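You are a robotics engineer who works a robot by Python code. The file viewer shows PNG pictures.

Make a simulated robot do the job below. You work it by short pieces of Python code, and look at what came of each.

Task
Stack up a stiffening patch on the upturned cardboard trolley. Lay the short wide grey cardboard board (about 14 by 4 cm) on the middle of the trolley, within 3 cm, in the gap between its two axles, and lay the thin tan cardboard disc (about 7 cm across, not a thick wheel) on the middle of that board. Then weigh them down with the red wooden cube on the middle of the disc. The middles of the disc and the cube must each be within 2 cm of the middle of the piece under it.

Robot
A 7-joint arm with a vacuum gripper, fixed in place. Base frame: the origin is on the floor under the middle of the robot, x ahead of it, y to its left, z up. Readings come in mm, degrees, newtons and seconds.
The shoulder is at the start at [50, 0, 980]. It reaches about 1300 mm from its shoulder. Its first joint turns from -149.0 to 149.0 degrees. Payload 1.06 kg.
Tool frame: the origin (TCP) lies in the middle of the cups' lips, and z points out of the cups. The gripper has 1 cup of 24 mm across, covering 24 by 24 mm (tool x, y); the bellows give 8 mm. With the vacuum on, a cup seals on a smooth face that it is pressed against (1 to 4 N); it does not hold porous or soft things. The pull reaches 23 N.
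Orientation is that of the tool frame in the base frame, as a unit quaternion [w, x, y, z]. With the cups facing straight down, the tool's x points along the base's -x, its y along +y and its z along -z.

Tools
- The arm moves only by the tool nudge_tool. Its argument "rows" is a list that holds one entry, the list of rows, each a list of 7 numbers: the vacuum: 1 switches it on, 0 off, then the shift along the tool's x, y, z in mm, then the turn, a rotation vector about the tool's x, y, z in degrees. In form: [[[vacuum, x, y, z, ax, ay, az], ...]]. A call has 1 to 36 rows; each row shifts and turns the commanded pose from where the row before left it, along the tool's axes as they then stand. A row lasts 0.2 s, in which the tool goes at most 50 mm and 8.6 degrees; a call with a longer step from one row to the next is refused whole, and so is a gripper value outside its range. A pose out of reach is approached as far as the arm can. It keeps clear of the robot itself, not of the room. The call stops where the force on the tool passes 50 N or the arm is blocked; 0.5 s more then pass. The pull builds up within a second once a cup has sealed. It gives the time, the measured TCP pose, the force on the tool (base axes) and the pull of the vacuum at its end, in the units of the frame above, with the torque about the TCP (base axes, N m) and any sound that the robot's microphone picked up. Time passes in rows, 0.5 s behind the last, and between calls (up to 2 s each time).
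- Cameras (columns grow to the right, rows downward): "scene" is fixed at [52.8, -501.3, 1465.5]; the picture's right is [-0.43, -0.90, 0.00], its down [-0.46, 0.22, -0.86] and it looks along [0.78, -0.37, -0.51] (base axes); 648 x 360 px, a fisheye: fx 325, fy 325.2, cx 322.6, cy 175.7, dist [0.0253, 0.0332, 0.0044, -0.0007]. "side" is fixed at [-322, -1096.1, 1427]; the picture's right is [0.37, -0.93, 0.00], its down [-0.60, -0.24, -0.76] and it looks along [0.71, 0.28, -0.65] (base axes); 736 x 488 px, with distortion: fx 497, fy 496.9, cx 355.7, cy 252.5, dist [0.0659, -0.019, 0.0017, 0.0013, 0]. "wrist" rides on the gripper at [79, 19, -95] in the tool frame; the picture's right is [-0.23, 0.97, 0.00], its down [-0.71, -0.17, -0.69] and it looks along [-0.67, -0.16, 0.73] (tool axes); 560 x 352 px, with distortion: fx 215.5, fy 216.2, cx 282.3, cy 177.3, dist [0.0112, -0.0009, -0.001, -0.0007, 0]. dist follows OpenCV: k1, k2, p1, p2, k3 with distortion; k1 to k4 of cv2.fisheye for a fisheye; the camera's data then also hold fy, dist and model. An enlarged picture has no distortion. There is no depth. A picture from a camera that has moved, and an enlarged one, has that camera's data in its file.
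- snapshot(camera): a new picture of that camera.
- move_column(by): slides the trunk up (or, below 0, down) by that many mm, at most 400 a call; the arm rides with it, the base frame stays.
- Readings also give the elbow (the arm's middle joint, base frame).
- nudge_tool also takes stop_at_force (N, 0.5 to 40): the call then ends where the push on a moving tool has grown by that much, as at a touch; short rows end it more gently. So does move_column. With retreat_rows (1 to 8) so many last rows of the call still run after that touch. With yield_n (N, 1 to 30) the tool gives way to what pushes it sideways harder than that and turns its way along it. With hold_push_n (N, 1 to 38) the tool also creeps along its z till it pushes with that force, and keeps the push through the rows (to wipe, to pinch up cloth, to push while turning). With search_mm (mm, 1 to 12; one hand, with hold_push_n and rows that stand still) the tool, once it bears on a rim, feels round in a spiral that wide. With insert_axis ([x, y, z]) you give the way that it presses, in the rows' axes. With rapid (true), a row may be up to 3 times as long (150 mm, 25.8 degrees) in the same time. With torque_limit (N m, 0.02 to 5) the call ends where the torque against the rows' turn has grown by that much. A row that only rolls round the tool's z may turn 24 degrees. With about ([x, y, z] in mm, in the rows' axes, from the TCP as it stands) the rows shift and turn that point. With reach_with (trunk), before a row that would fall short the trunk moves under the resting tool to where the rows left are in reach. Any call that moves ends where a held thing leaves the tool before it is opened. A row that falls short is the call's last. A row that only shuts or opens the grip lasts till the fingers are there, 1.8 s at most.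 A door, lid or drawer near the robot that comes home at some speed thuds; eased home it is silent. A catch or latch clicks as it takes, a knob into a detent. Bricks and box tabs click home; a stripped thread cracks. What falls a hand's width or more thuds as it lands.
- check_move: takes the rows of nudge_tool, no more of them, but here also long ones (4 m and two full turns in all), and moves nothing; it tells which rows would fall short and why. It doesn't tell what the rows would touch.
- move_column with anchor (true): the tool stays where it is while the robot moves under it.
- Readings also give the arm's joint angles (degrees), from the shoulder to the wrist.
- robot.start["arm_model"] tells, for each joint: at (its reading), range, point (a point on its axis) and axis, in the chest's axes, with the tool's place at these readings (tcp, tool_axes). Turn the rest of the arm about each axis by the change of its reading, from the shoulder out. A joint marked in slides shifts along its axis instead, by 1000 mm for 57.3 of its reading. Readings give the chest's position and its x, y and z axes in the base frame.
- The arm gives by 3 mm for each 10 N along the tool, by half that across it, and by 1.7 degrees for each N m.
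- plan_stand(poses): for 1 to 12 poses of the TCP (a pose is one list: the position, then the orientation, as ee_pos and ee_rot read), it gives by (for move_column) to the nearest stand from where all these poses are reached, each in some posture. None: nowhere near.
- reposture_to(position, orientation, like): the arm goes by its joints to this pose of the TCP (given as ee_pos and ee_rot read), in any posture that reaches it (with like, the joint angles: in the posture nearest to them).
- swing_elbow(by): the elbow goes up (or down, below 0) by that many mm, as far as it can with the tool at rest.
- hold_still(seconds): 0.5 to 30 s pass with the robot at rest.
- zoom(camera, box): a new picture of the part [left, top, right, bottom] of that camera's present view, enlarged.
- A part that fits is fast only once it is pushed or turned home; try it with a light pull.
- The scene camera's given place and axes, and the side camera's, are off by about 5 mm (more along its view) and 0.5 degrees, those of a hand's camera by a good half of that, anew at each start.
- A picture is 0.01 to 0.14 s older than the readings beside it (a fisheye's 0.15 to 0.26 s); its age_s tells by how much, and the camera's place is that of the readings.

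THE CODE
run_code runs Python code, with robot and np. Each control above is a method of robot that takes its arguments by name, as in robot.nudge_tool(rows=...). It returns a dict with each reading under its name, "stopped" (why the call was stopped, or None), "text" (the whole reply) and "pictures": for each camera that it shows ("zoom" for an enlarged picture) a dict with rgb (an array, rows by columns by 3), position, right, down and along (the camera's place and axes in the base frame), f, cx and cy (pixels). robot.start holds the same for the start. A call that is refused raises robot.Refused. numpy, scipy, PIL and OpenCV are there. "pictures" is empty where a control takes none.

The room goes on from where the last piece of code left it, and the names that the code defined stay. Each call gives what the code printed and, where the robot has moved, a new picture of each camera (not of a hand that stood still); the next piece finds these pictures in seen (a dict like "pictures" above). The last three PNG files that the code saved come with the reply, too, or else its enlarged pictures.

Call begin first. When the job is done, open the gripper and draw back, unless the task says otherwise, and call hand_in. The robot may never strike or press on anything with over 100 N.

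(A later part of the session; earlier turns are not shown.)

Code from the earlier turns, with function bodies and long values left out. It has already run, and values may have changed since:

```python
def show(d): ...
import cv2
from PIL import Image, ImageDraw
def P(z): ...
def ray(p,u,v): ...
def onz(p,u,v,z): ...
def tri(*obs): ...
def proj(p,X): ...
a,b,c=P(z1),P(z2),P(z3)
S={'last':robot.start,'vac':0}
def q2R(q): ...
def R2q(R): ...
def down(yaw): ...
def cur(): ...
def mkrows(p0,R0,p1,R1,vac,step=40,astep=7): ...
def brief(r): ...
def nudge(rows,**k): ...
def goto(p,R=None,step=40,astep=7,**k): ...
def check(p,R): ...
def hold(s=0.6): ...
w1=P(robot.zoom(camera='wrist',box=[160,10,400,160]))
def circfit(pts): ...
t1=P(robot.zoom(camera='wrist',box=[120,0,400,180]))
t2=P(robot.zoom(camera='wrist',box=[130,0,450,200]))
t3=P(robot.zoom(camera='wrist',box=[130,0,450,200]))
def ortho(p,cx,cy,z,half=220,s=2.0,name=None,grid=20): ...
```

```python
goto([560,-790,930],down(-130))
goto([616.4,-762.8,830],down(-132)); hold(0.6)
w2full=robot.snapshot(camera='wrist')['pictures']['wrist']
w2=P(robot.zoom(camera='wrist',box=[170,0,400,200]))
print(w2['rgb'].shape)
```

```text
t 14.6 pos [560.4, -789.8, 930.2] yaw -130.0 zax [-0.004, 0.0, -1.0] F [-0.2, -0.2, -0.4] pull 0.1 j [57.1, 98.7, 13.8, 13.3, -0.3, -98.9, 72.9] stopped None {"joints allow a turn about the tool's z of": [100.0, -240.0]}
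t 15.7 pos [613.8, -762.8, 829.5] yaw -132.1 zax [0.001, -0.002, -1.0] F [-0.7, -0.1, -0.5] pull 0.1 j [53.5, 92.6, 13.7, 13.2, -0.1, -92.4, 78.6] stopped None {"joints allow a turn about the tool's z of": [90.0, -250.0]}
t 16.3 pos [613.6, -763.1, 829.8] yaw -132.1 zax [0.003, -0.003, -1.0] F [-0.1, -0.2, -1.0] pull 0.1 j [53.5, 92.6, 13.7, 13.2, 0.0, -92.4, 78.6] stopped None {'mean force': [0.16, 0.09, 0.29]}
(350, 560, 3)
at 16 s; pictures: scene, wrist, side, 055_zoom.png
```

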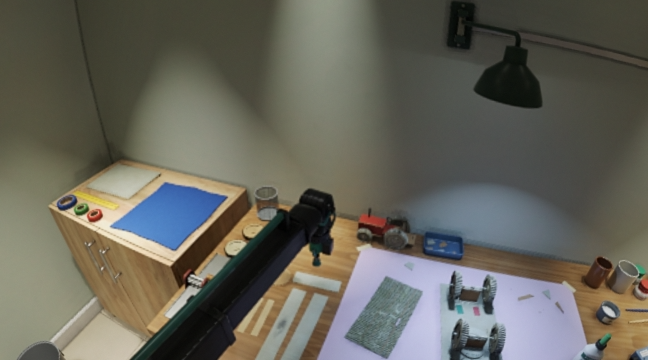

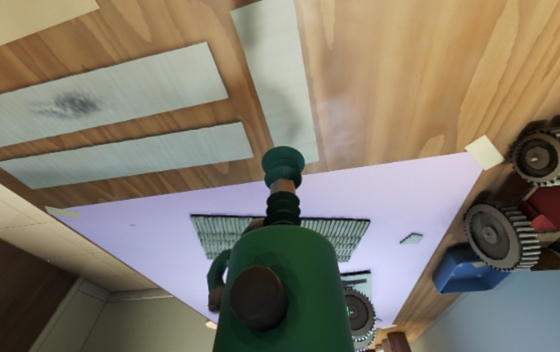

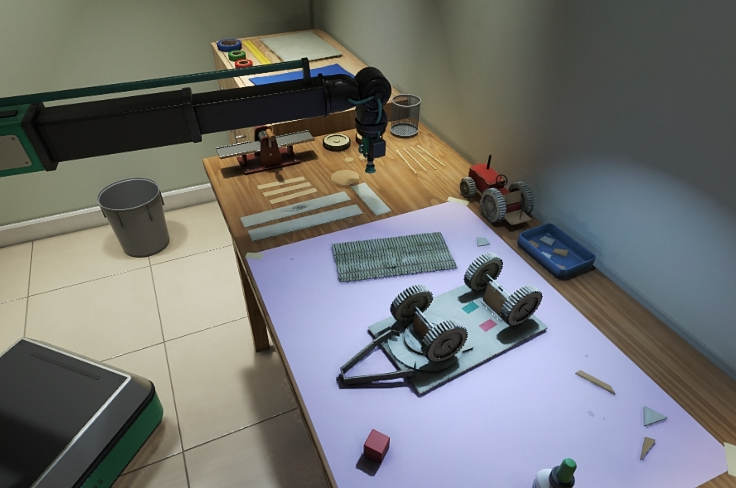

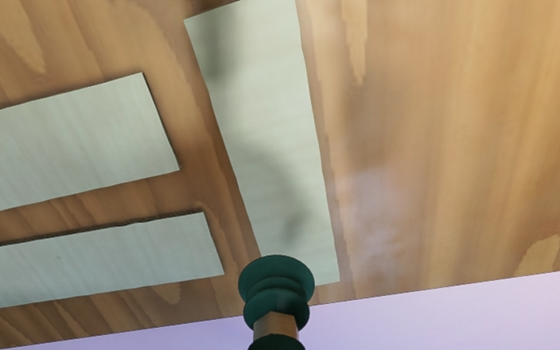

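```python
print(tri((w1,325,144),(w2,184,19)),tri((w1,74,284),(w2,339,281)))
print(tri((w1,286,91),(w2,142,72)),tri((w1,188,110),(w2,179,170)),tri((w1,137,130),(w2,203,212)),tri((w1,46,145),(w2,224,274)))
p,R=cur()
ring=np.array([[12*np.cos(t),12*np.sin(t),0] for t in np.linspace(0,2*np.pi,40)])
cz=P(robot.zoom(camera='wrist',box=[240,135,330,205]))
I=Image.fromarray(cz['rgb']).resize((1120,700),Image.BICUBIC);D=ImageDraw.Draw(I)
for u,v in proj(cz,p+R.apply(ring)): D.ellipse([2*u-1,2*v-1,2*u+3,2*v+3],fill=(255,0,0))
I.save('cup.png')
print(R.inv().apply(cz['position']-p))
ortho(w2,616,-763,750,half=100,s=4,name='ob.png',grid=10)
ortho(w1,616,-763,750,half=100,s=4,name='ob1.png',grid=10)
```

```text
(array([ 647.75, -699.26,  745.77]), [0.6, 0.6]) (array([ 585.61, -829.19,  746.1 ]), [0.5, 0.5])
(array([ 622.58, -692.81,  746.02]), [0.8, 0.8]) (array([ 594.16, -721.94,  746.34]), [0.6, 0.6]) (array([ 580.51, -741.46,  745.75]), [0.6, 0.6]) (array([ 551.57, -769.91,  745.99]), [0.4, 0.4])
[ 80.97  19.46 -93.4 ]
at 16 s; pictures: cup.png, ob.png, ob1.png
```

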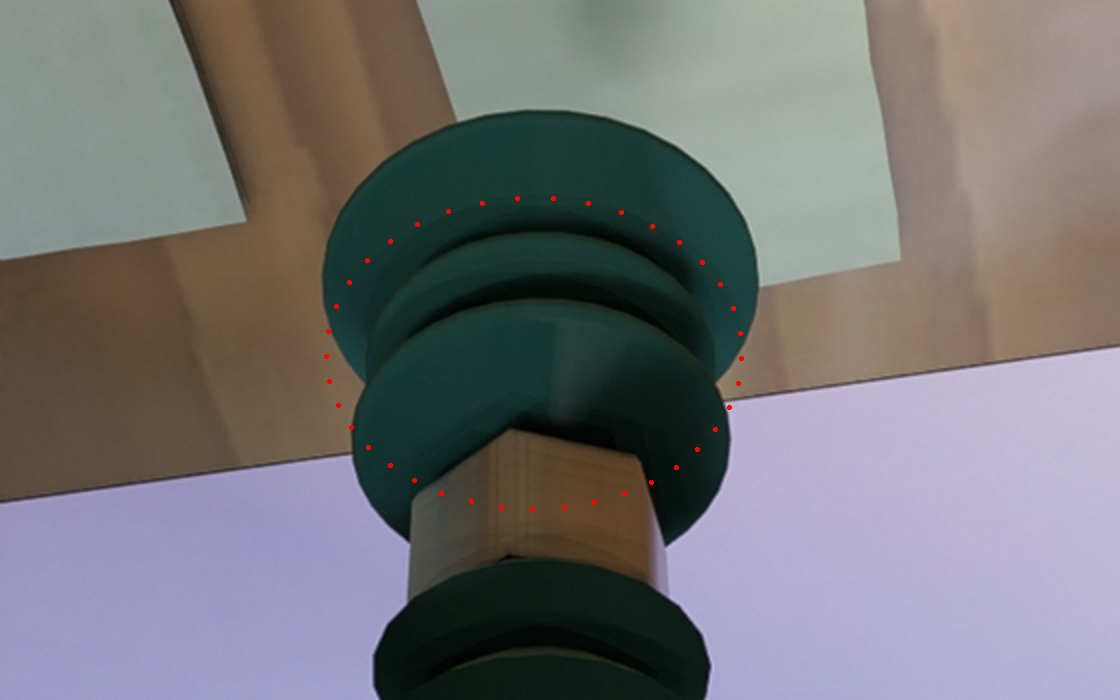

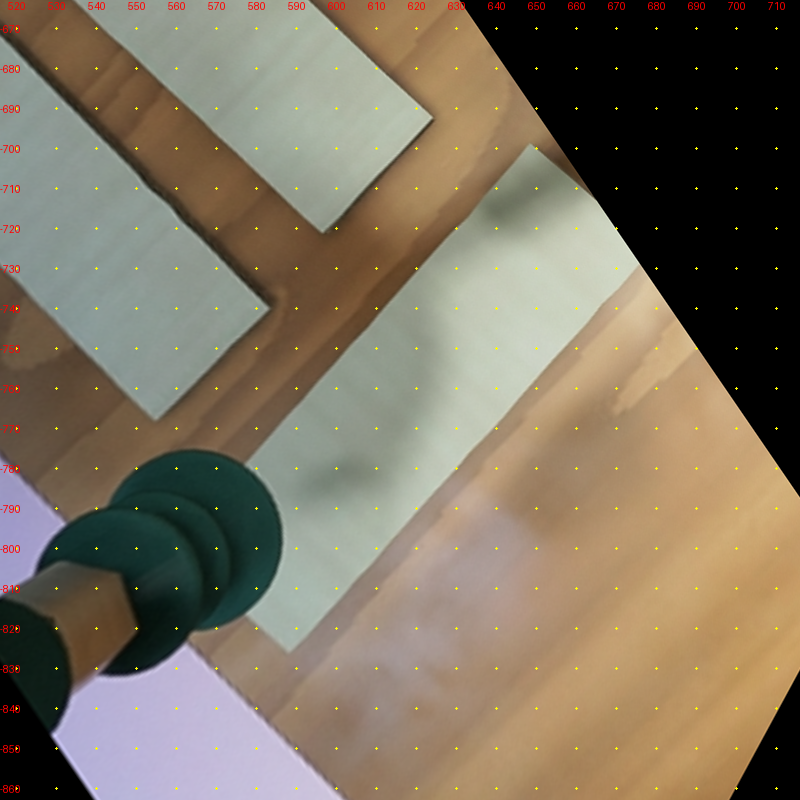

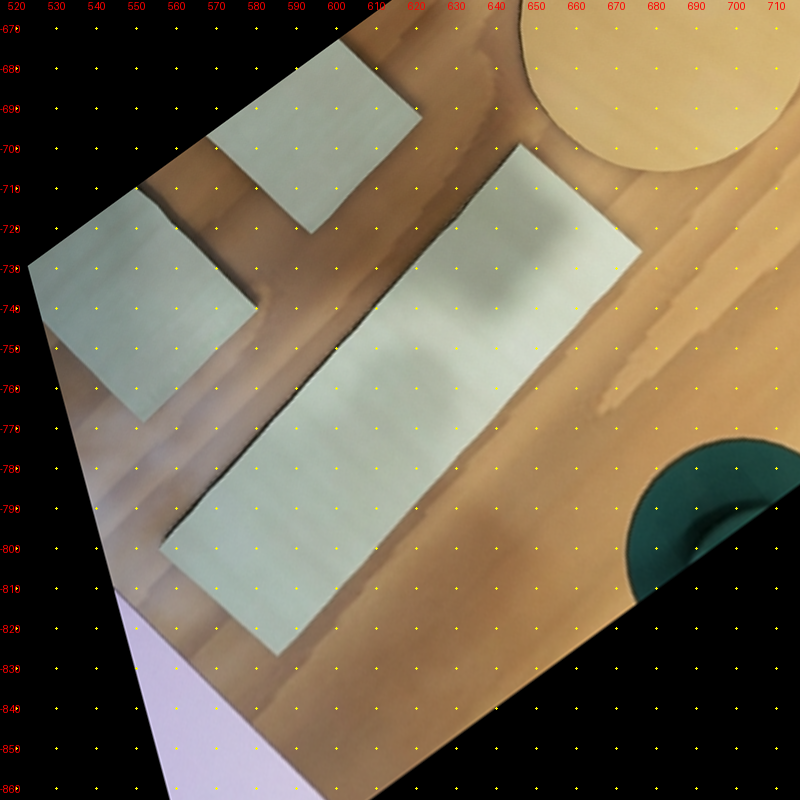

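```python
def camtool():
    p,R=cur(); s=robot.snapshot(camera='wrist')['pictures']['wrist']
    return R.inv().apply(s['position']-p)
goto([616.7,-764.5,770],down(-132),step=20); hold(0.6); print(camtool())
goto([616.7,-764.5,762],down(-132),step=10); hold(0.6); print(camtool())
r=nudge([[0,0,0,1.5,0,0,0]]*16,stop_at_force=2.5)
print(r['text'])
hold(0.6)
w3=P(robot.zoom(camera='wrist',box=[150,40,410,240]))
```

```text
t 17.3 pos [619.2, -764.4, 770.0] yaw -132.1 zax [0.001, -0.002, -1.0] F [-0.4, 0.0, -0.2] pull 0.1 j [53.4, 89.0, 13.7, 13.3, 0.0, -88.8, 78.7] stopped None {"joints allow a turn about the tool's z of": [90.0, -250.0]}
t 17.9 pos [619.0, -764.3, 769.8] yaw -132.1 zax [0.003, -0.003, -1.0] F [-1.3, 1.0, 0.2] pull 0.0 j [53.4, 89.0, 13.7, 13.3, 0.0, -88.8, 78.7] stopped None {'mean force': [0.59, -0.23, -0.3]}
[ 80.06  19.34 -93.3 ]
t 18.4 pos [615.8, -764.1, 760.9] yaw -131.5 zax [-0.004, 0.009, -1.0] F [0.2, 0.3, 0.0] pull 0.1 j [53.5, 88.5, 13.8, 13.3, 0.2, -89.0, 78.0] stopped None {"joints allow a turn about the tool's z of": [90.0, -250.0]}
t 19.0 pos [615.8, -764.2, 760.7] yaw -131.5 zax [-0.004, 0.009, -1.0] F [0.5, -0.2, 0.0] pull 0.1 j [53.5, 88.5, 13.8, 13.3, 0.2, -89.0, 78.0] stopped None {'mean force': [0.17, 0.08, -0.05]}
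[ 79.42  20.31 -92.96]
t 21.5 pos [616.5, -764.8, 750.6] yaw -131.5 zax [-0.004, 0.009, -1.0] F [0.7, -0.4, 2.8] pull 0.0 j [53.5, 87.8, 13.8, 13.3, 0.2, -88.3, 78.0] stopped stopped in row 10: the force on the tool changed by as much as was asked; the commanded pose now lies on the row's line, as far along as the tool got {"joints allow a turn about the tool's z of": [90.0, -250.0], 'stopped in row 10': "the force on the tool changed by as much as was asked; the commanded pose now lies on the row's line, as far along as the tool got"}
time: 21.5
ee_pos: [616.5, -764.8, 750.6]
ee_rot: [-0.005, 0.912, 0.411, 0.0]
ft_force: [0.7, -0.4, 2.8]
ft_torque: [-0.01, -0.01, -0.01]
pull: 0.0
joint angles: [53.5, 87.8, 13.8, 13.3, 0.2, -88.3, 78.0]
elbow: [556.8, -689.6, 950.1]
joints allow a turn about the tool's z of: [90.0, -250.0]
trunk travel left (down, up): [-475.0, 235.0]
chest position: [1.2, -0.3, 979.5]
chest axes: [[1.0, 0.0, 0.0001], [0.0, 1.0, -0.0001], [-0.0001, 0.0001, 1.0]]
stopped in row 10: the force on the tool changed by as much as was asked; the commanded pose now lies on the row's line, as far along as the tool got
t 22.1 pos [616.5, -764.8, 750.6] yaw -131.5 zax [-0.004, 0.009, -1.0] F [0.9, -0.3, 2.3] pull 0.0 j [53.5, 87.8, 13.8, 13.3, 0.2, -88.3, 78.0] stopped None {'mean force': [0.28, -0.06, 1.96]}
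at 22 s; pictures: scene, wrist, side, 066_zoom.png
```

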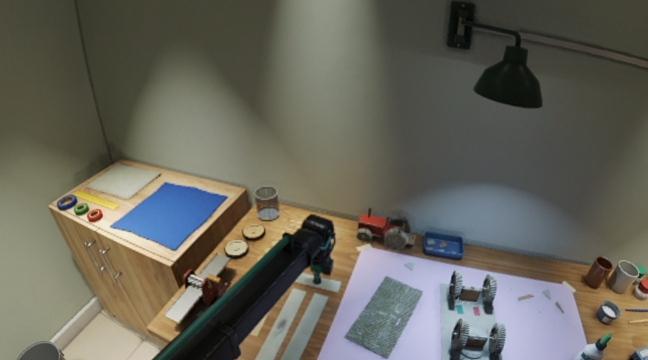

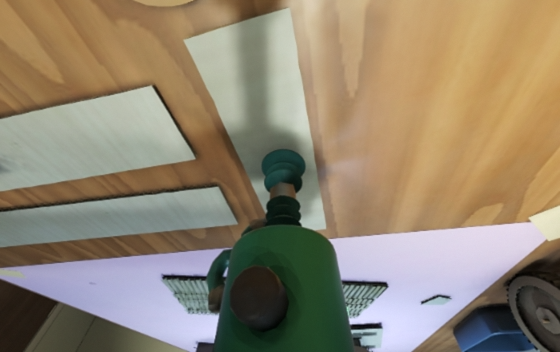

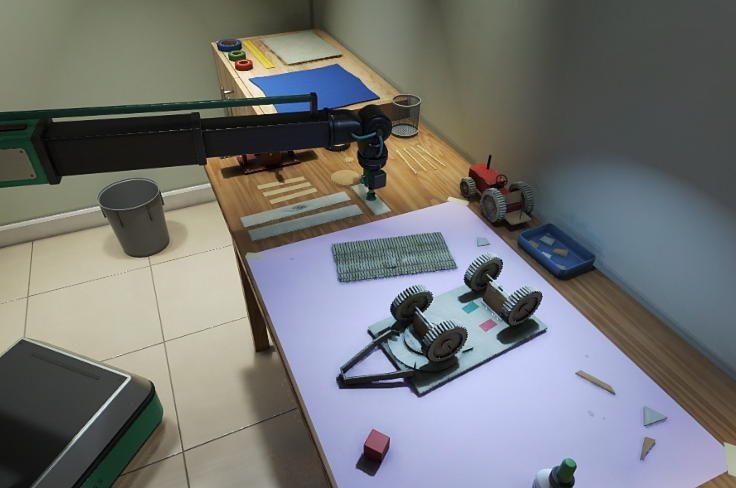

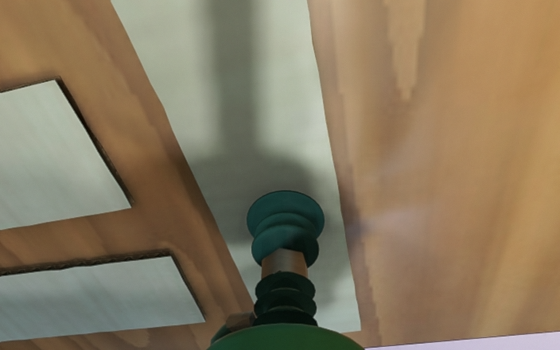

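```python
S['vac']=1
r=nudge([[1,0,0,0.5,0,0,0]]+[[1,0,0,0,0,0,0]]*5)
if r['pull']>5:
    nudge([[1,0,0,-4,0,0,0]]*5+[[1,0,0,-12,0,0,0]]*4)
    hold(0.6)
    w4full=robot.snapshot(camera='wrist')['pictures']['wrist']
    w4=P(robot.zoom(camera='wrist',box=[140,0,420,250]))
    robot.zoom(camera='side',box=[320,130,440,230])
```

```text
t 23.8 pos [616.5, -764.7, 750.3] yaw -131.5 zax [-0.004, 0.009, -1.0] F [0.4, 0.0, 1.7] pull 8.7 j [53.5, 87.8, 13.8, 13.3, 0.2, -88.3, 78.0] stopped None {'mean force': [0.38, -0.31, 1.88], "joints allow a turn about the tool's z of": [90.0, -250.0]}
t 26.0 pos [615.7, -764.7, 817.8] yaw -131.5 zax [-0.004, 0.009, -1.0] F [-0.2, -0.4, -0.4] pull 8.2 j [53.5, 91.8, 13.8, 13.3, 0.2, -92.3, 78.1] stopped None {"joints allow a turn about the tool's z of": [90.0, -250.0]}
t 26.6 pos [615.7, -764.9, 815.4] yaw -131.5 zax [-0.004, 0.009, -1.0] F [0.7, -0.7, 0.5] pull 8.6 j [53.5, 91.8, 13.8, 13.3, 0.2, -92.3, 78.1] stopped None {'mean force': [0.11, 0.24, -0.01]}
at 27 s; pictures: scene, wrist, side, 072_zoom.png, 073_zoom.png
```

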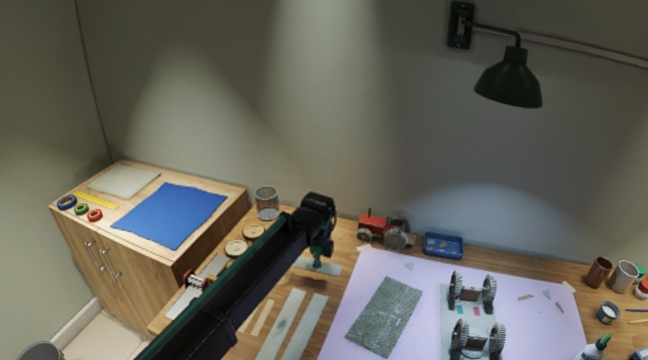

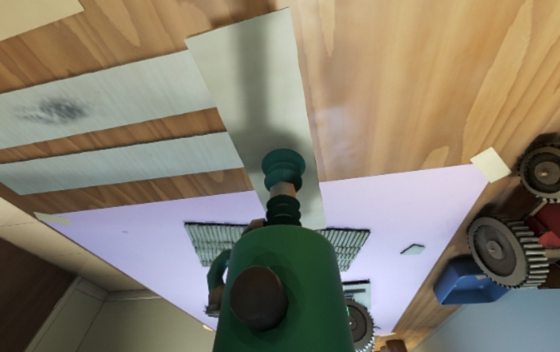

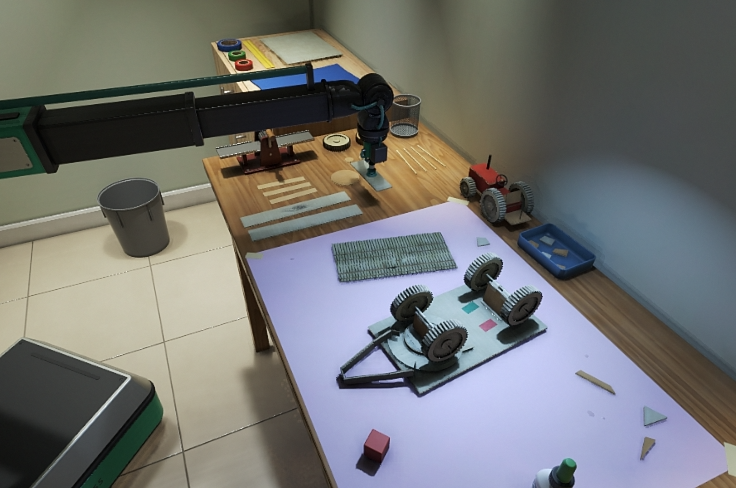

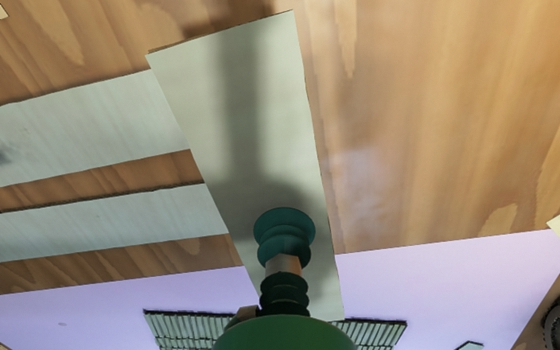

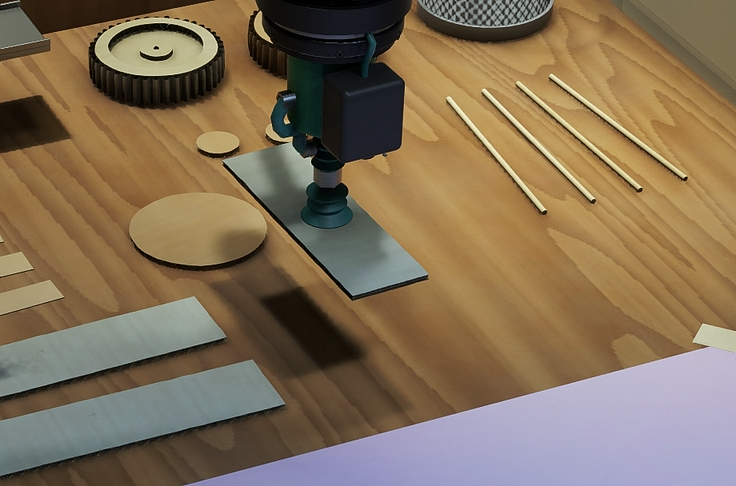

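```python
p,R=cur()
def ontool(pic,u,v,zt,p,R):
    o,d=ray(pic,u,v);o=R.inv().apply(o-p);d=R.inv().apply(d);return o+d*(zt-o[2])/d[2]
for zt in (2,4.5):
    c1,c2,c3=[ontool(w4,u,v,zt,p,R) for u,v in [(145,55),(293,10),(345,321)]]
    print(c1,c2,c3,'centre',(c1+c3)/2,'ang',np.degrees(np.arctan2(*(c2-c3)[[1,0]])),np.linalg.norm(c1-c2),np.linalg.norm(c2-c3))
# trolley frame
zd=749
FL=onz(t3,172/2,208/2,zd);RL=onz(t3,959/2,214/2,zd);FRc=onz(t1,25,95,zd)
print(FL,RL,FRc,np.linalg.norm(FL-RL),np.linalg.norm(FL-FRc))
eu=(RL-FL)/np.linalg.norm(RL-FL);ev=np.array([-eu[1],eu[0],0]);print(np.degrees(np.arctan2(eu[1],eu[0])))
print('far edge',[(onz(t2,u,v,zd)-FL)@ev for u,v in [(260,211),(340,211)]])
print('rear edge',[(onz(t2,u,v,zd)-FL)@eu for u,v in [(480,110),(462,165)]],'front',[(onz(t2,u,v,zd)-FL)@eu for u,v in [(88,100),(103,160)]])
print('turntable',[(onz(t3,535/2,410/2,zd+3)-FL)@eu,(onz(t2,270,105,zd+3)-FL)@eu])
print('stop',[(onz(t2,272,181,zd+3)-FL)@eu,(onz(t1,241,213,zd+3)-FL)@eu])
print('rear wheel',[(onz(t2,386,50,805)-FL)@eu,(onz(t2,356,212,805)-FL)@eu,(onz(t3,720/2,360/2,805)-FL)@eu,(onz(t3,678/2,585/2,805)-FL)@eu])
print('front wheel',[(onz(t2,231,45,805)-FL)@eu,(onz(t2,237,208,805)-FL)@eu,(onz(t3,472/2,345/2,805)-FL)@eu])
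goto([600,-770,910],down(-131),step=30)
goto([304,-1058,900],down(-129),step=30); hold(0.6)
t4full=robot.snapshot(camera='wrist')['pictures']['wrist']
t4=P(robot.zoom(camera='wrist',box=[120,0,440,200]))
```

```text
[ 70.52 -21.59   2.  ] [70.4  19.74  2.  ] [-71.88  18.26   2.  ] centre [-0.68 -1.66  2.  ] ang 0.5971163125506582 41.3255071862015 142.2816534860962
[ 70.28 -22.64   4.5 ] [70.16 19.75  4.5 ] [-75.8   18.23   4.5 ] centre [-2.76 -2.2   4.5 ] ang 0.5971163125506579 42.39442856011912 145.9618962921279
[ 229.36 -901.23  749.  ] [  446.37 -1076.31   749.  ] [  130.13 -1022.63   749.  ] 278.8294206967786 156.7941513095882
-38.89554890802084
far edge [np.float64(-156.05675572086662), np.float64(-156.18505097848498)]
rear edge [np.float64(278.2842428850032), np.float64(279.6059010378524)] front [np.float64(0.8505224033661528), np.float64(-1.2487260123202206)]
turntable [np.float64(129.0084344646371), np.float64(128.4042404932613)]
stop [np.float64(130.3355509232501), np.float64(129.22231200220745)]
rear wheel [np.float64(188.5299265366522), np.float64(188.14702597332948), np.float64(188.93504711649987), np.float64(188.6010126992111)]
front wheel [np.float64(107.41504041512887), np.float64(105.47015804005055), np.float64(108.11214264570484)]
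t 27.8 pos [600.3, -770.2, 911.0] yaw -131.2 zax [-0.001, -0.003, -1.0] F [-0.6, -0.6, -0.3] pull 8.8 j [54.4, 97.5, 13.8, 13.3, -0.1, -97.4, 76.7] stopped None {"joints allow a turn about the tool's z of": [90.0, -250.0]}
t 31.0 pos [304.6, -1055.8, 900.8] yaw -129.3 zax [0.001, -0.006, -1.0] F [-0.5, 0.1, -0.3] pull 8.4 j [76.5, 96.0, 17.7, 17.3, 0.0, -95.7, 52.7] stopped None {"joints allow a turn about the tool's z of": [120.0, -220.0]}
t 31.6 pos [304.2, -1056.0, 900.4] yaw -129.3 zax [0.001, -0.006, -1.0] F [0.3, -0.1, -0.5] pull 8.2 j [76.5, 96.0, 17.7, 17.3, 0.0, -95.7, 52.7] stopped None {'mean force': [0.13, -0.04, 0.26]}
at 32 s; pictures: scene, wrist, side, 079_zoom.png
```

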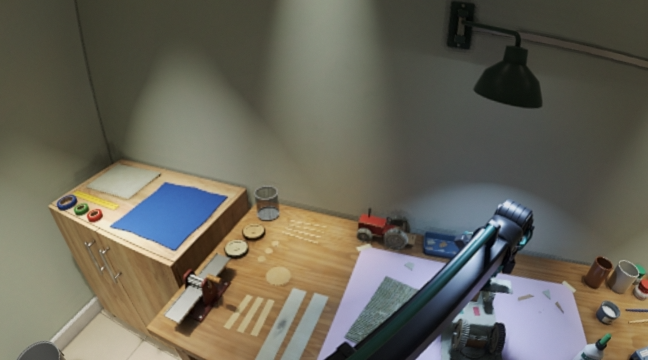

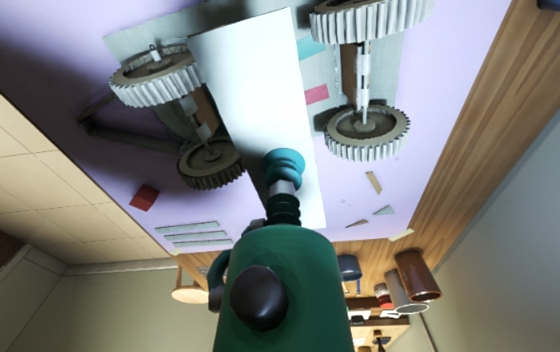

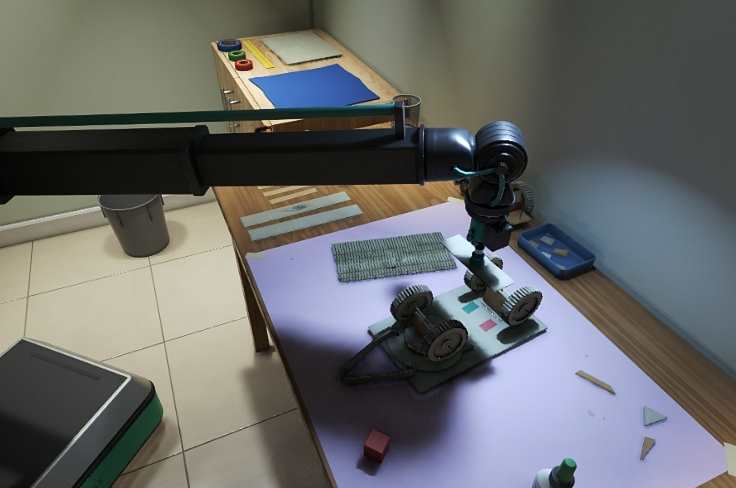

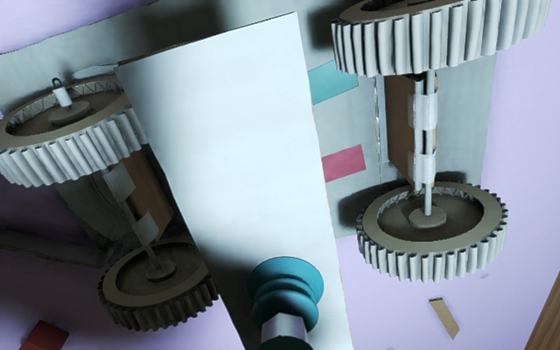

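```python
mid=FL+139.5*eu-78*ev
tgt=FL+156.5*eu-77*ev
print(mid,tgt)
goto([tgt[0],tgt[1],860],down(-128.3),step=15); hold(0.6)
goto([tgt[0],tgt[1],785],down(-128.3),step=5,stop_at_force=3); hold(0.6)
t5full=robot.snapshot(camera='wrist')['pictures']['wrist']
t5=P(robot.zoom(camera='wrist',box=[100,0,460,240]))
robot.zoom(camera='side',box=[380,220,560,380])
```

```text
[  288.95 -1049.53   749.  ] [  302.81 -1059.43   749.  ]
t 32.5 pos [302.0, -1059.7, 858.6] yaw -128.2 zax [-0.003, 0.01, -1.0] F [0.2, -0.1, 0.2] pull 8.7 j [76.6, 93.8, 17.8, 17.4, -0.1, -94.2, 51.5] stopped None {"joints allow a turn about the tool's z of": [120.0, -220.0]}
t 33.1 pos [301.9, -1059.7, 858.6] yaw -128.2 zax [-0.003, 0.01, -1.0] F [0.5, -0.1, 0.0] pull 8.0 j [76.6, 93.8, 17.8, 17.4, -0.1, -94.2, 51.6] stopped None {'mean force': [0.11, -0.18, -0.04]}
t 36.6 pos [303.0, -1061.0, 788.0] yaw -128.2 zax [0.001, -0.006, -1.0] F [0.7, 0.1, -0.1] pull 8.3 j [76.6, 90.0, 17.7, 17.3, 0.0, -89.7, 51.6] stopped None {"joints allow a turn about the tool's z of": [120.0, -220.0]}
t 37.2 pos [303.2, -1061.0, 787.8] yaw -128.2 zax [0.001, -0.006, -1.0] F [0.5, 0.1, 0.0] pull 8.6 j [76.6, 90.0, 17.7, 17.3, 0.0, -89.7, 51.6] stopped None {'mean force': [0.14, -0.07, 0.17]}
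at 37 s; pictures: scene, wrist, side, 086_zoom.png, 087_zoom.png
```

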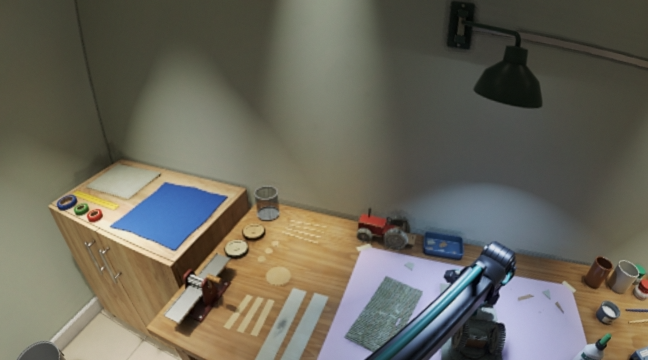

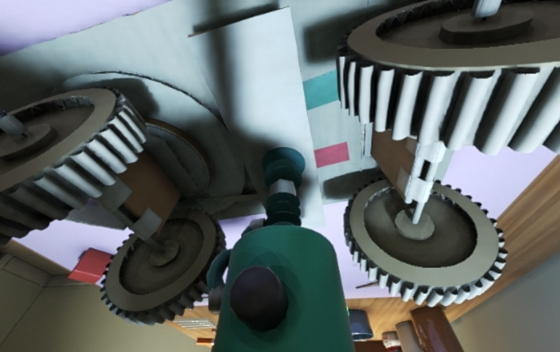

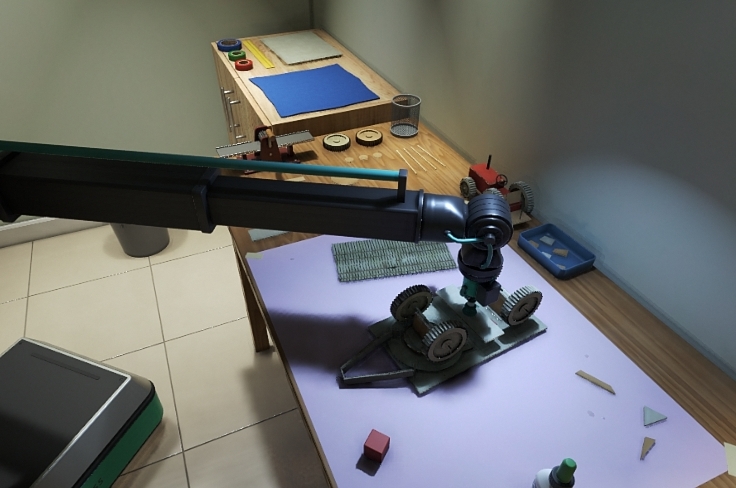

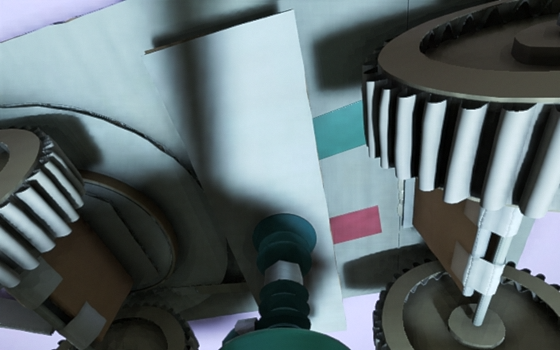

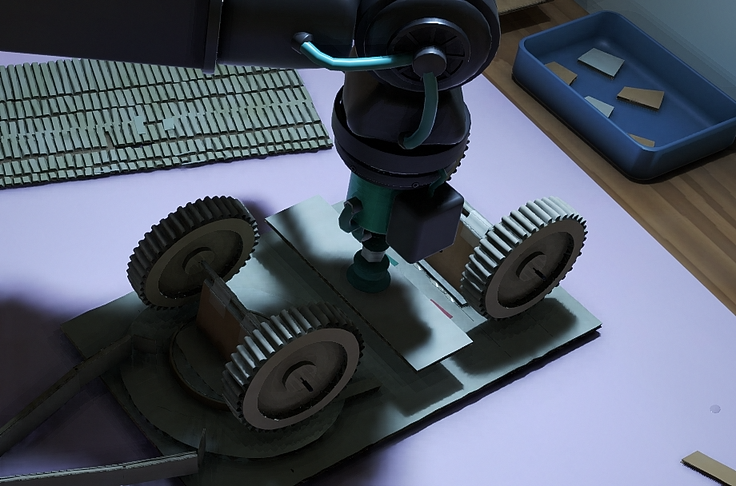

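```python
def UV(X): X=np.array(X)-FL; return np.array([X@eu,X@ev,X[2]+FL[2]]).round(1)
print('pink',UV(tri((t5,378,206),(t2,370,132))[0]),UV(tri((t5,383,232),(t2,370,154))[0]),tri((t5,378,206),(t2,370,132),(t3,703/2,446/2)))
goto([tgt[0],tgt[1],768],down(-128.3),step=3,stop_at_force=2.5); hold(0.6)
t6full=robot.snapshot(camera='wrist')['pictures']['wrist']
t6=P(robot.zoom(camera='wrist',box=[100,0,460,240]))
def orthoT(p,z,name,U0=150,V0=-78,half=100,s=4):
    n=int(2*half*s)
    us=U0-half+(np.arange(n)+.5)/s; vs=V0+half-(np.arange(n)+.5)/s
    U,V=np.meshgrid(us,vs)
    pts=FL[None]+U.ravel()[:,None]*eu+V.ravel()[:,None]*ev; pts[:,2]=z
    uv=proj(p,pts).reshape(n,n,2).astype(np.float32)
    im=cv2.remap(np.ascontiguousarray(p['rgb']),uv[...,0],uv[...,1],cv2.INTER_CUBIC)
    im=(255*(im/255.)**0.7).astype(np.uint8)
    I=Image.fromarray(im);D=ImageDraw.Draw(I)
    for x in range(int(np.ceil((U0-half)/10))*10,int(U0+half),10):
        D.text(((x-U0+half)*s-8,0),str(x),fill=(255,0,0))
        for y in range(int(np.ceil((V0-half)/10))*10,int(V0+half),10):
            u=(x-U0+half)*s;v=(V0+half-y)*s
            D.point([(u,v),(u+1,v),(u,v+1),(u-1,v),(u,v-1)],fill=(255,255,0))
            if x==U0: D.text((0,v-5),str(y),fill=(255,0,0))
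    I.save(name)
p,R=cur();print(UV(p))
for u,v in [(145,53),(295,9),(347,329)]: print(UV(onz(t6,u,v,p[2]-2)))
orthoT(t6,751,'o6.png')
Image.fromarray((255*(t6['rgb']/255.)**0.7).astype(np.uint8)).resize((1120,700),Image.BICUBIC).save('t6.png')
```

```text
pink [202.  -89.4 755.2] [ 204.2 -104.5  756.8] (array([  330.17, -1097.59,   755.42]), [1.3, 0.9, 0.6])
t 38.9 pos [302.9, -1060.0, 766.3] yaw -128.2 zax [0.005, 0.003, -1.0] F [0.3, -0.5, 0.0] pull 8.5 j [76.6, 89.0, 17.7, 17.3, 0.3, -89.1, 51.5] stopped None {"joints allow a turn about the tool's z of": [120.0, -220.0]}
t 39.5 pos [302.9, -1060.0, 766.5] yaw -128.2 zax [0.005, 0.003, -1.0] F [-0.6, 0.2, 0.0] pull 8.3 j [76.6, 89.0, 17.7, 17.3, 0.3, -89.0, 51.5] stopped None {'mean force': [-0.16, -0.05, 0.08]}
[156.9 -77.4 766.5]
[137.9  -5.8 764.5]
[177.3  -5.7 764.5]
[ 177.7 -140.5  764.5]
at 39 s; pictures: scene, wrist, side, o6.png, t6.png
```

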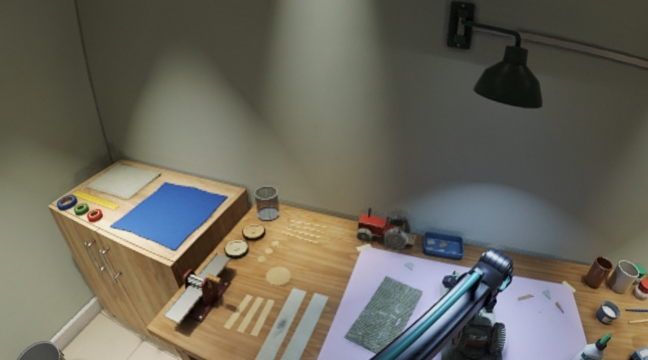

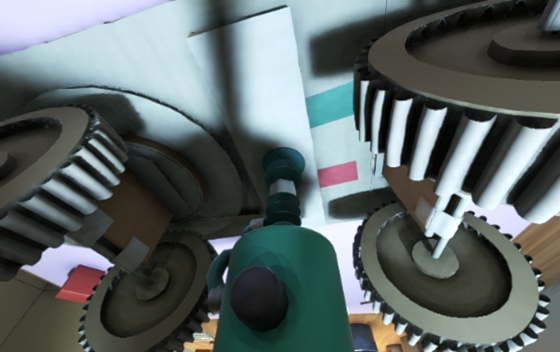

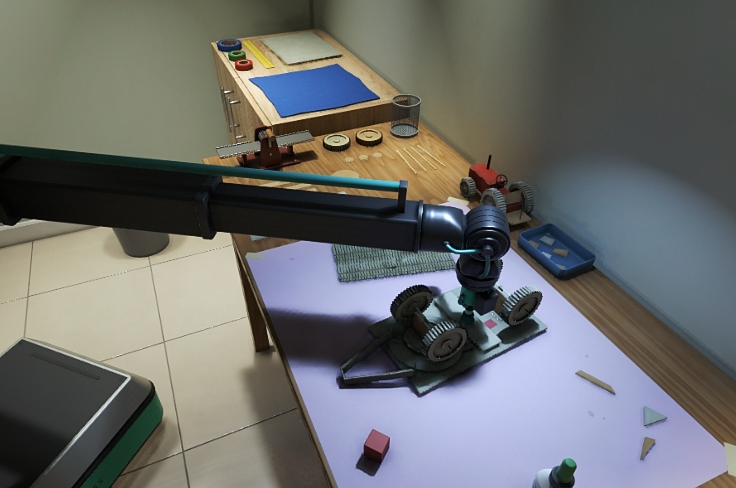

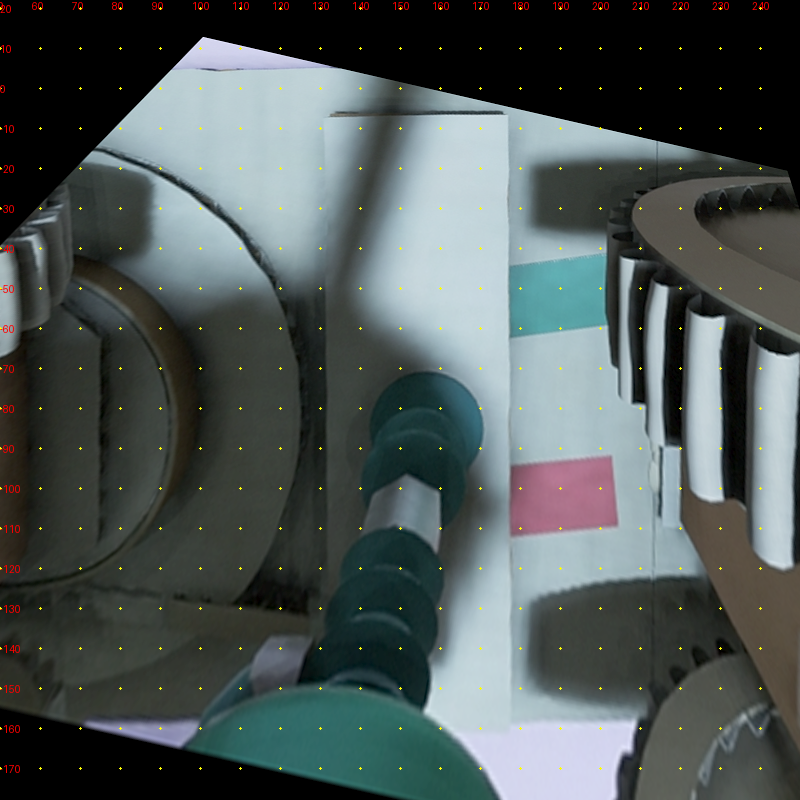

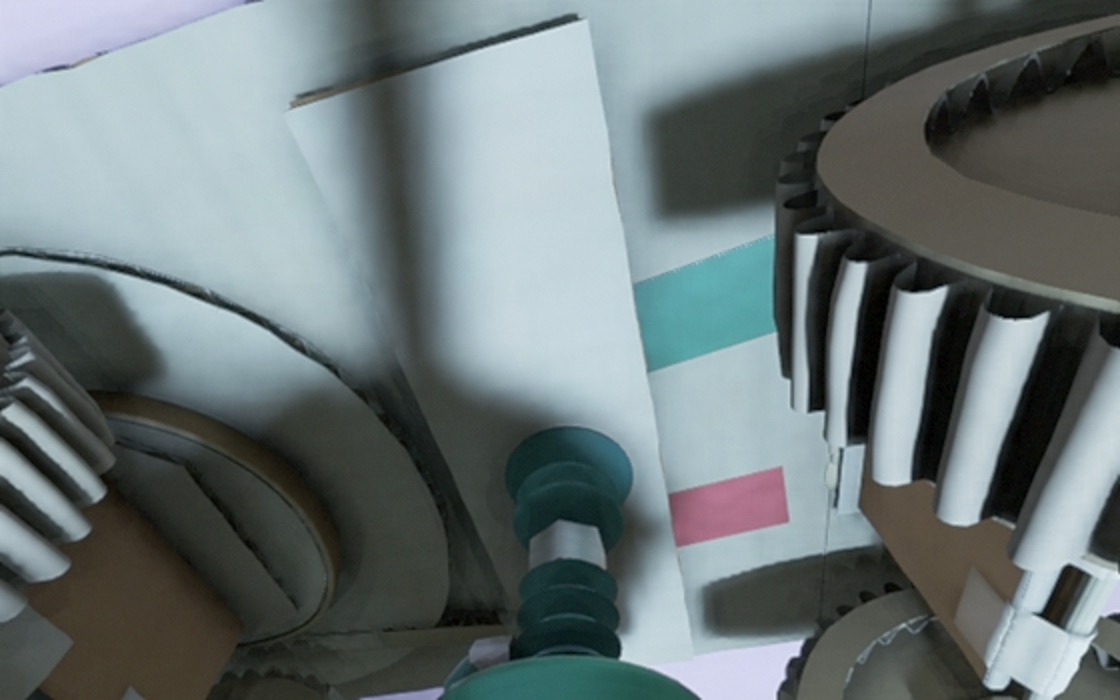

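```python
r=nudge([[1,0,0,1.0,0,0,0]]*18,stop_at_force=2.0)
hold(0.6)
t7=P(robot.zoom(camera='wrist',box=[100,0,460,240]))
Image.fromarray((255*(t7['rgb']/255.)**0.7).astype(np.uint8)).resize((1120,700),Image.BICUBIC).save('t7.png')
s7=P(robot.zoom(camera='side',box=[420,275,540,365]))
Image.fromarray((255*(s7['rgb']/255.)**0.7).astype(np.uint8)).save('s7.png')
```

```text
t 41.7 pos [303.7, -1059.0, 760.9] yaw -128.2 zax [0.005, 0.003, -1.0] F [0.5, 0.0, 1.2] pull 8.6 j [76.6, 88.7, 17.7, 17.3, 0.3, -88.8, 51.5] stopped stopped in row 9: the force on the tool changed by as much as was asked; the commanded pose now lies on the row's line, as far along as the tool got {"joints allow a turn about the tool's z of": [120.0, -220.0], 'stopped in row 9': "the force on the tool changed by as much as was asked; the commanded pose now lies on the row's line, as far along as the tool got"}
t 42.3 pos [303.7, -1059.0, 760.9] yaw -128.2 zax [0.005, 0.003, -1.0] F [0.5, 0.4, 1.1] pull 8.3 j [76.6, 88.7, 17.7, 17.3, 0.3, -88.8, 51.5] stopped None {'mean force': [0.03, -0.26, 0.22]}
at 42 s; pictures: scene, wrist, side, t7.png, s7.png
```

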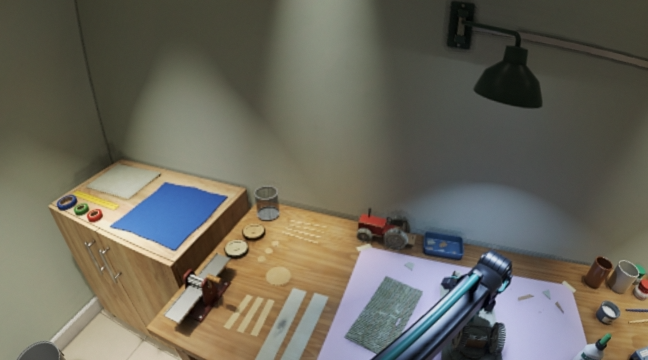

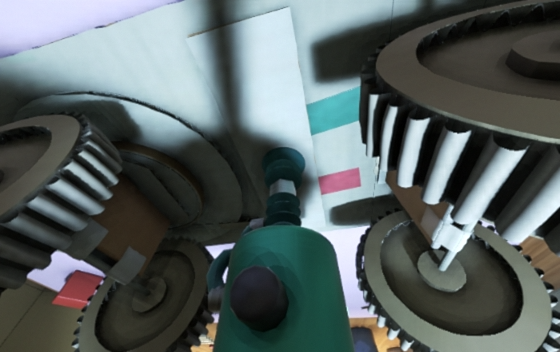

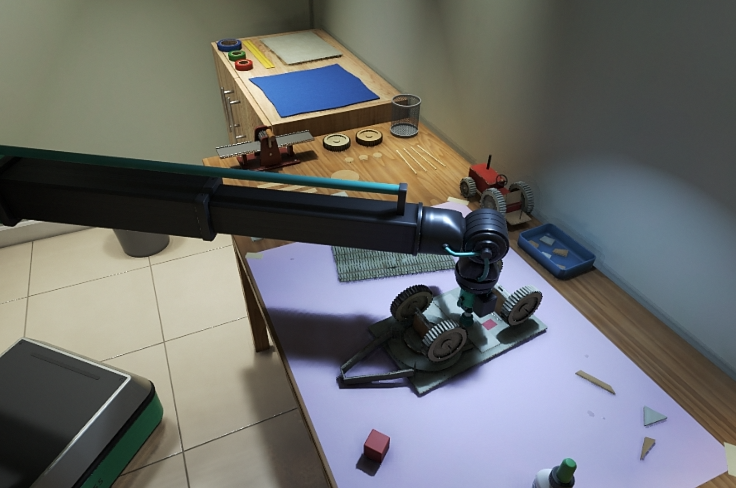

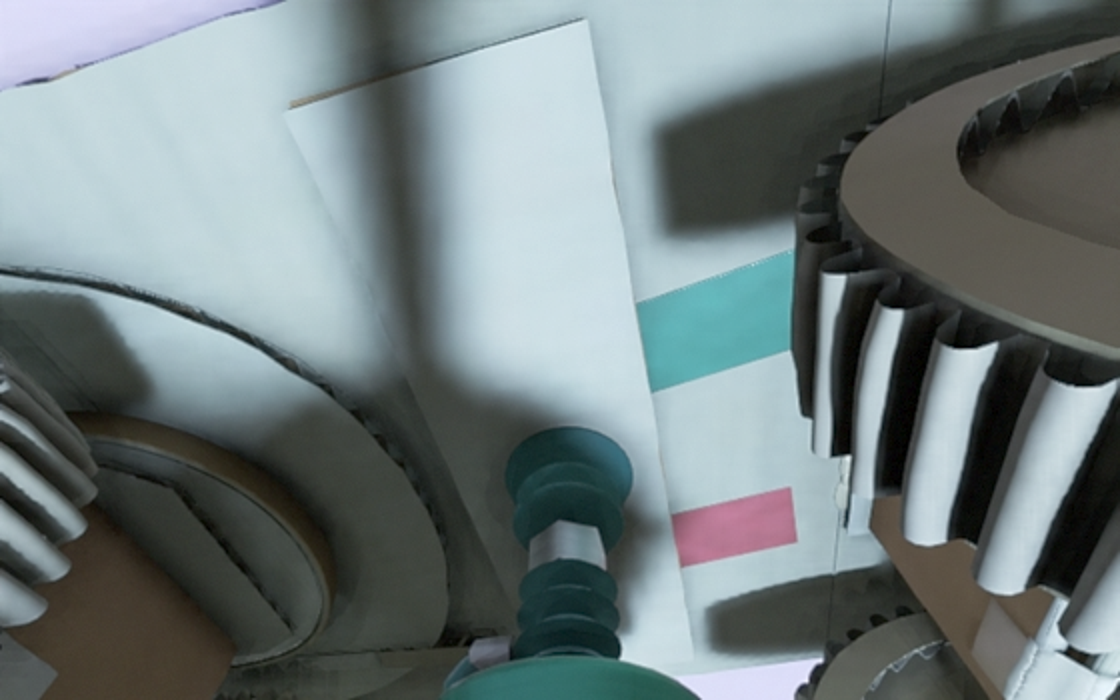

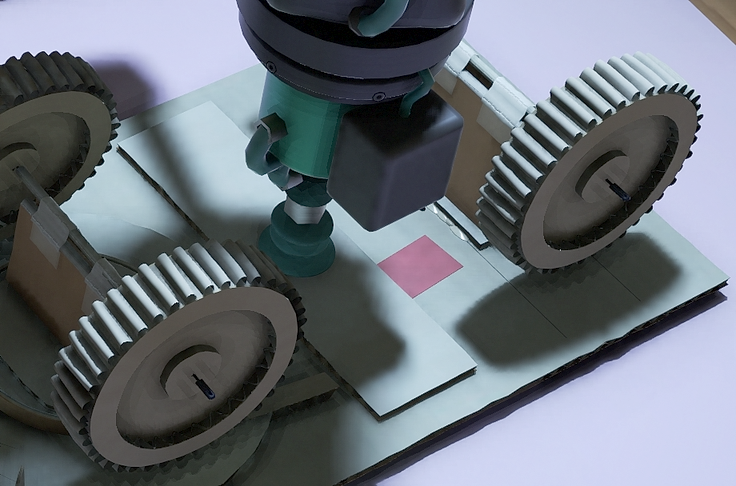

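```python
for i in range(4):
    r=nudge([[1,0,0,0.8,0,0,0]]+[[1,0,0,0,0,0,0]]*4)
    if r['mean force'][2]>1.0: break
if r['mean force'][2]>1.0:
    zboard=r['ee_pos'][2]; pboard=np.array(r['ee_pos'])
    S['vac']=0
    nudge([[0,0,0,0,0,0,0]]*6)
    nudge([[0,0,0,-2,0,0,0]]*5+[[0,0,0,-6,0,0,0]]*3)
    p,R=cur()
    goto([p[0],p[1],900],R,step=15); hold(0.6)
    t8=P(robot.zoom(camera='wrist',box=[120,0,440,200]))
    s8=P(robot.zoom(camera='side',box=[400,265,560,385]))
    orthoT(t8,757,'o8.png',half=150,s=2.8,U0=140); orthoT(s8,757,'o8s.png',half=150,s=2.8,U0=140)
```

```text
t 43.4 pos [303.7, -1059.0, 760.5] yaw -128.2 zax [0.005, 0.003, -1.0] F [-0.8, 0.1, 2.2] pull 8.2 j [76.6, 88.6, 17.7, 17.3, 0.3, -88.8, 51.5] stopped None {'mean force': [0.53, -0.07, 1.83], "joints allow a turn about the tool's z of": [120.0, -220.0]}
t 45.2 pos [303.7, -1059.0, 760.6] yaw -128.2 zax [0.005, 0.003, -1.0] F [-0.3, 0.6, 0.2] pull 0.2 j [76.6, 88.6, 17.7, 17.3, 0.2, -88.8, 51.5] stopped None {'mean force': [0.44, -0.13, 0.89], "joints allow a turn about the tool's z of": [120.0, -220.0]}
t 47.3 pos [302.8, -1059.9, 787.7] yaw -128.2 zax [0.005, 0.003, -1.0] F [0.2, 0.4, 0.1] pull 0.0 j [76.6, 90.1, 17.7, 17.3, 0.3, -90.2, 51.6] stopped None {"joints allow a turn about the tool's z of": [120.0, -220.0]}
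t 49.2 pos [303.6, -1059.4, 900.4] yaw -128.2 zax [0.005, 0.003, -1.0] F [-0.1, 1.2, 0.4] pull 0.2 j [76.6, 95.9, 17.8, 17.5, 0.3, -96.1, 51.6] stopped None {"joints allow a turn about the tool's z of": [120.0, -220.0]}
t 49.8 pos [303.6, -1059.4, 900.2] yaw -128.2 zax [0.005, 0.003, -1.0] F [-0.9, 0.1, 0.2] pull 0.2 j [76.6, 95.9, 17.8, 17.5, 0.3, -96.1, 51.6] stopped None {'mean force': [-0.15, 0.24, -0.23]}
at 50 s; pictures: scene, wrist, side, o8.png, o8s.png
```

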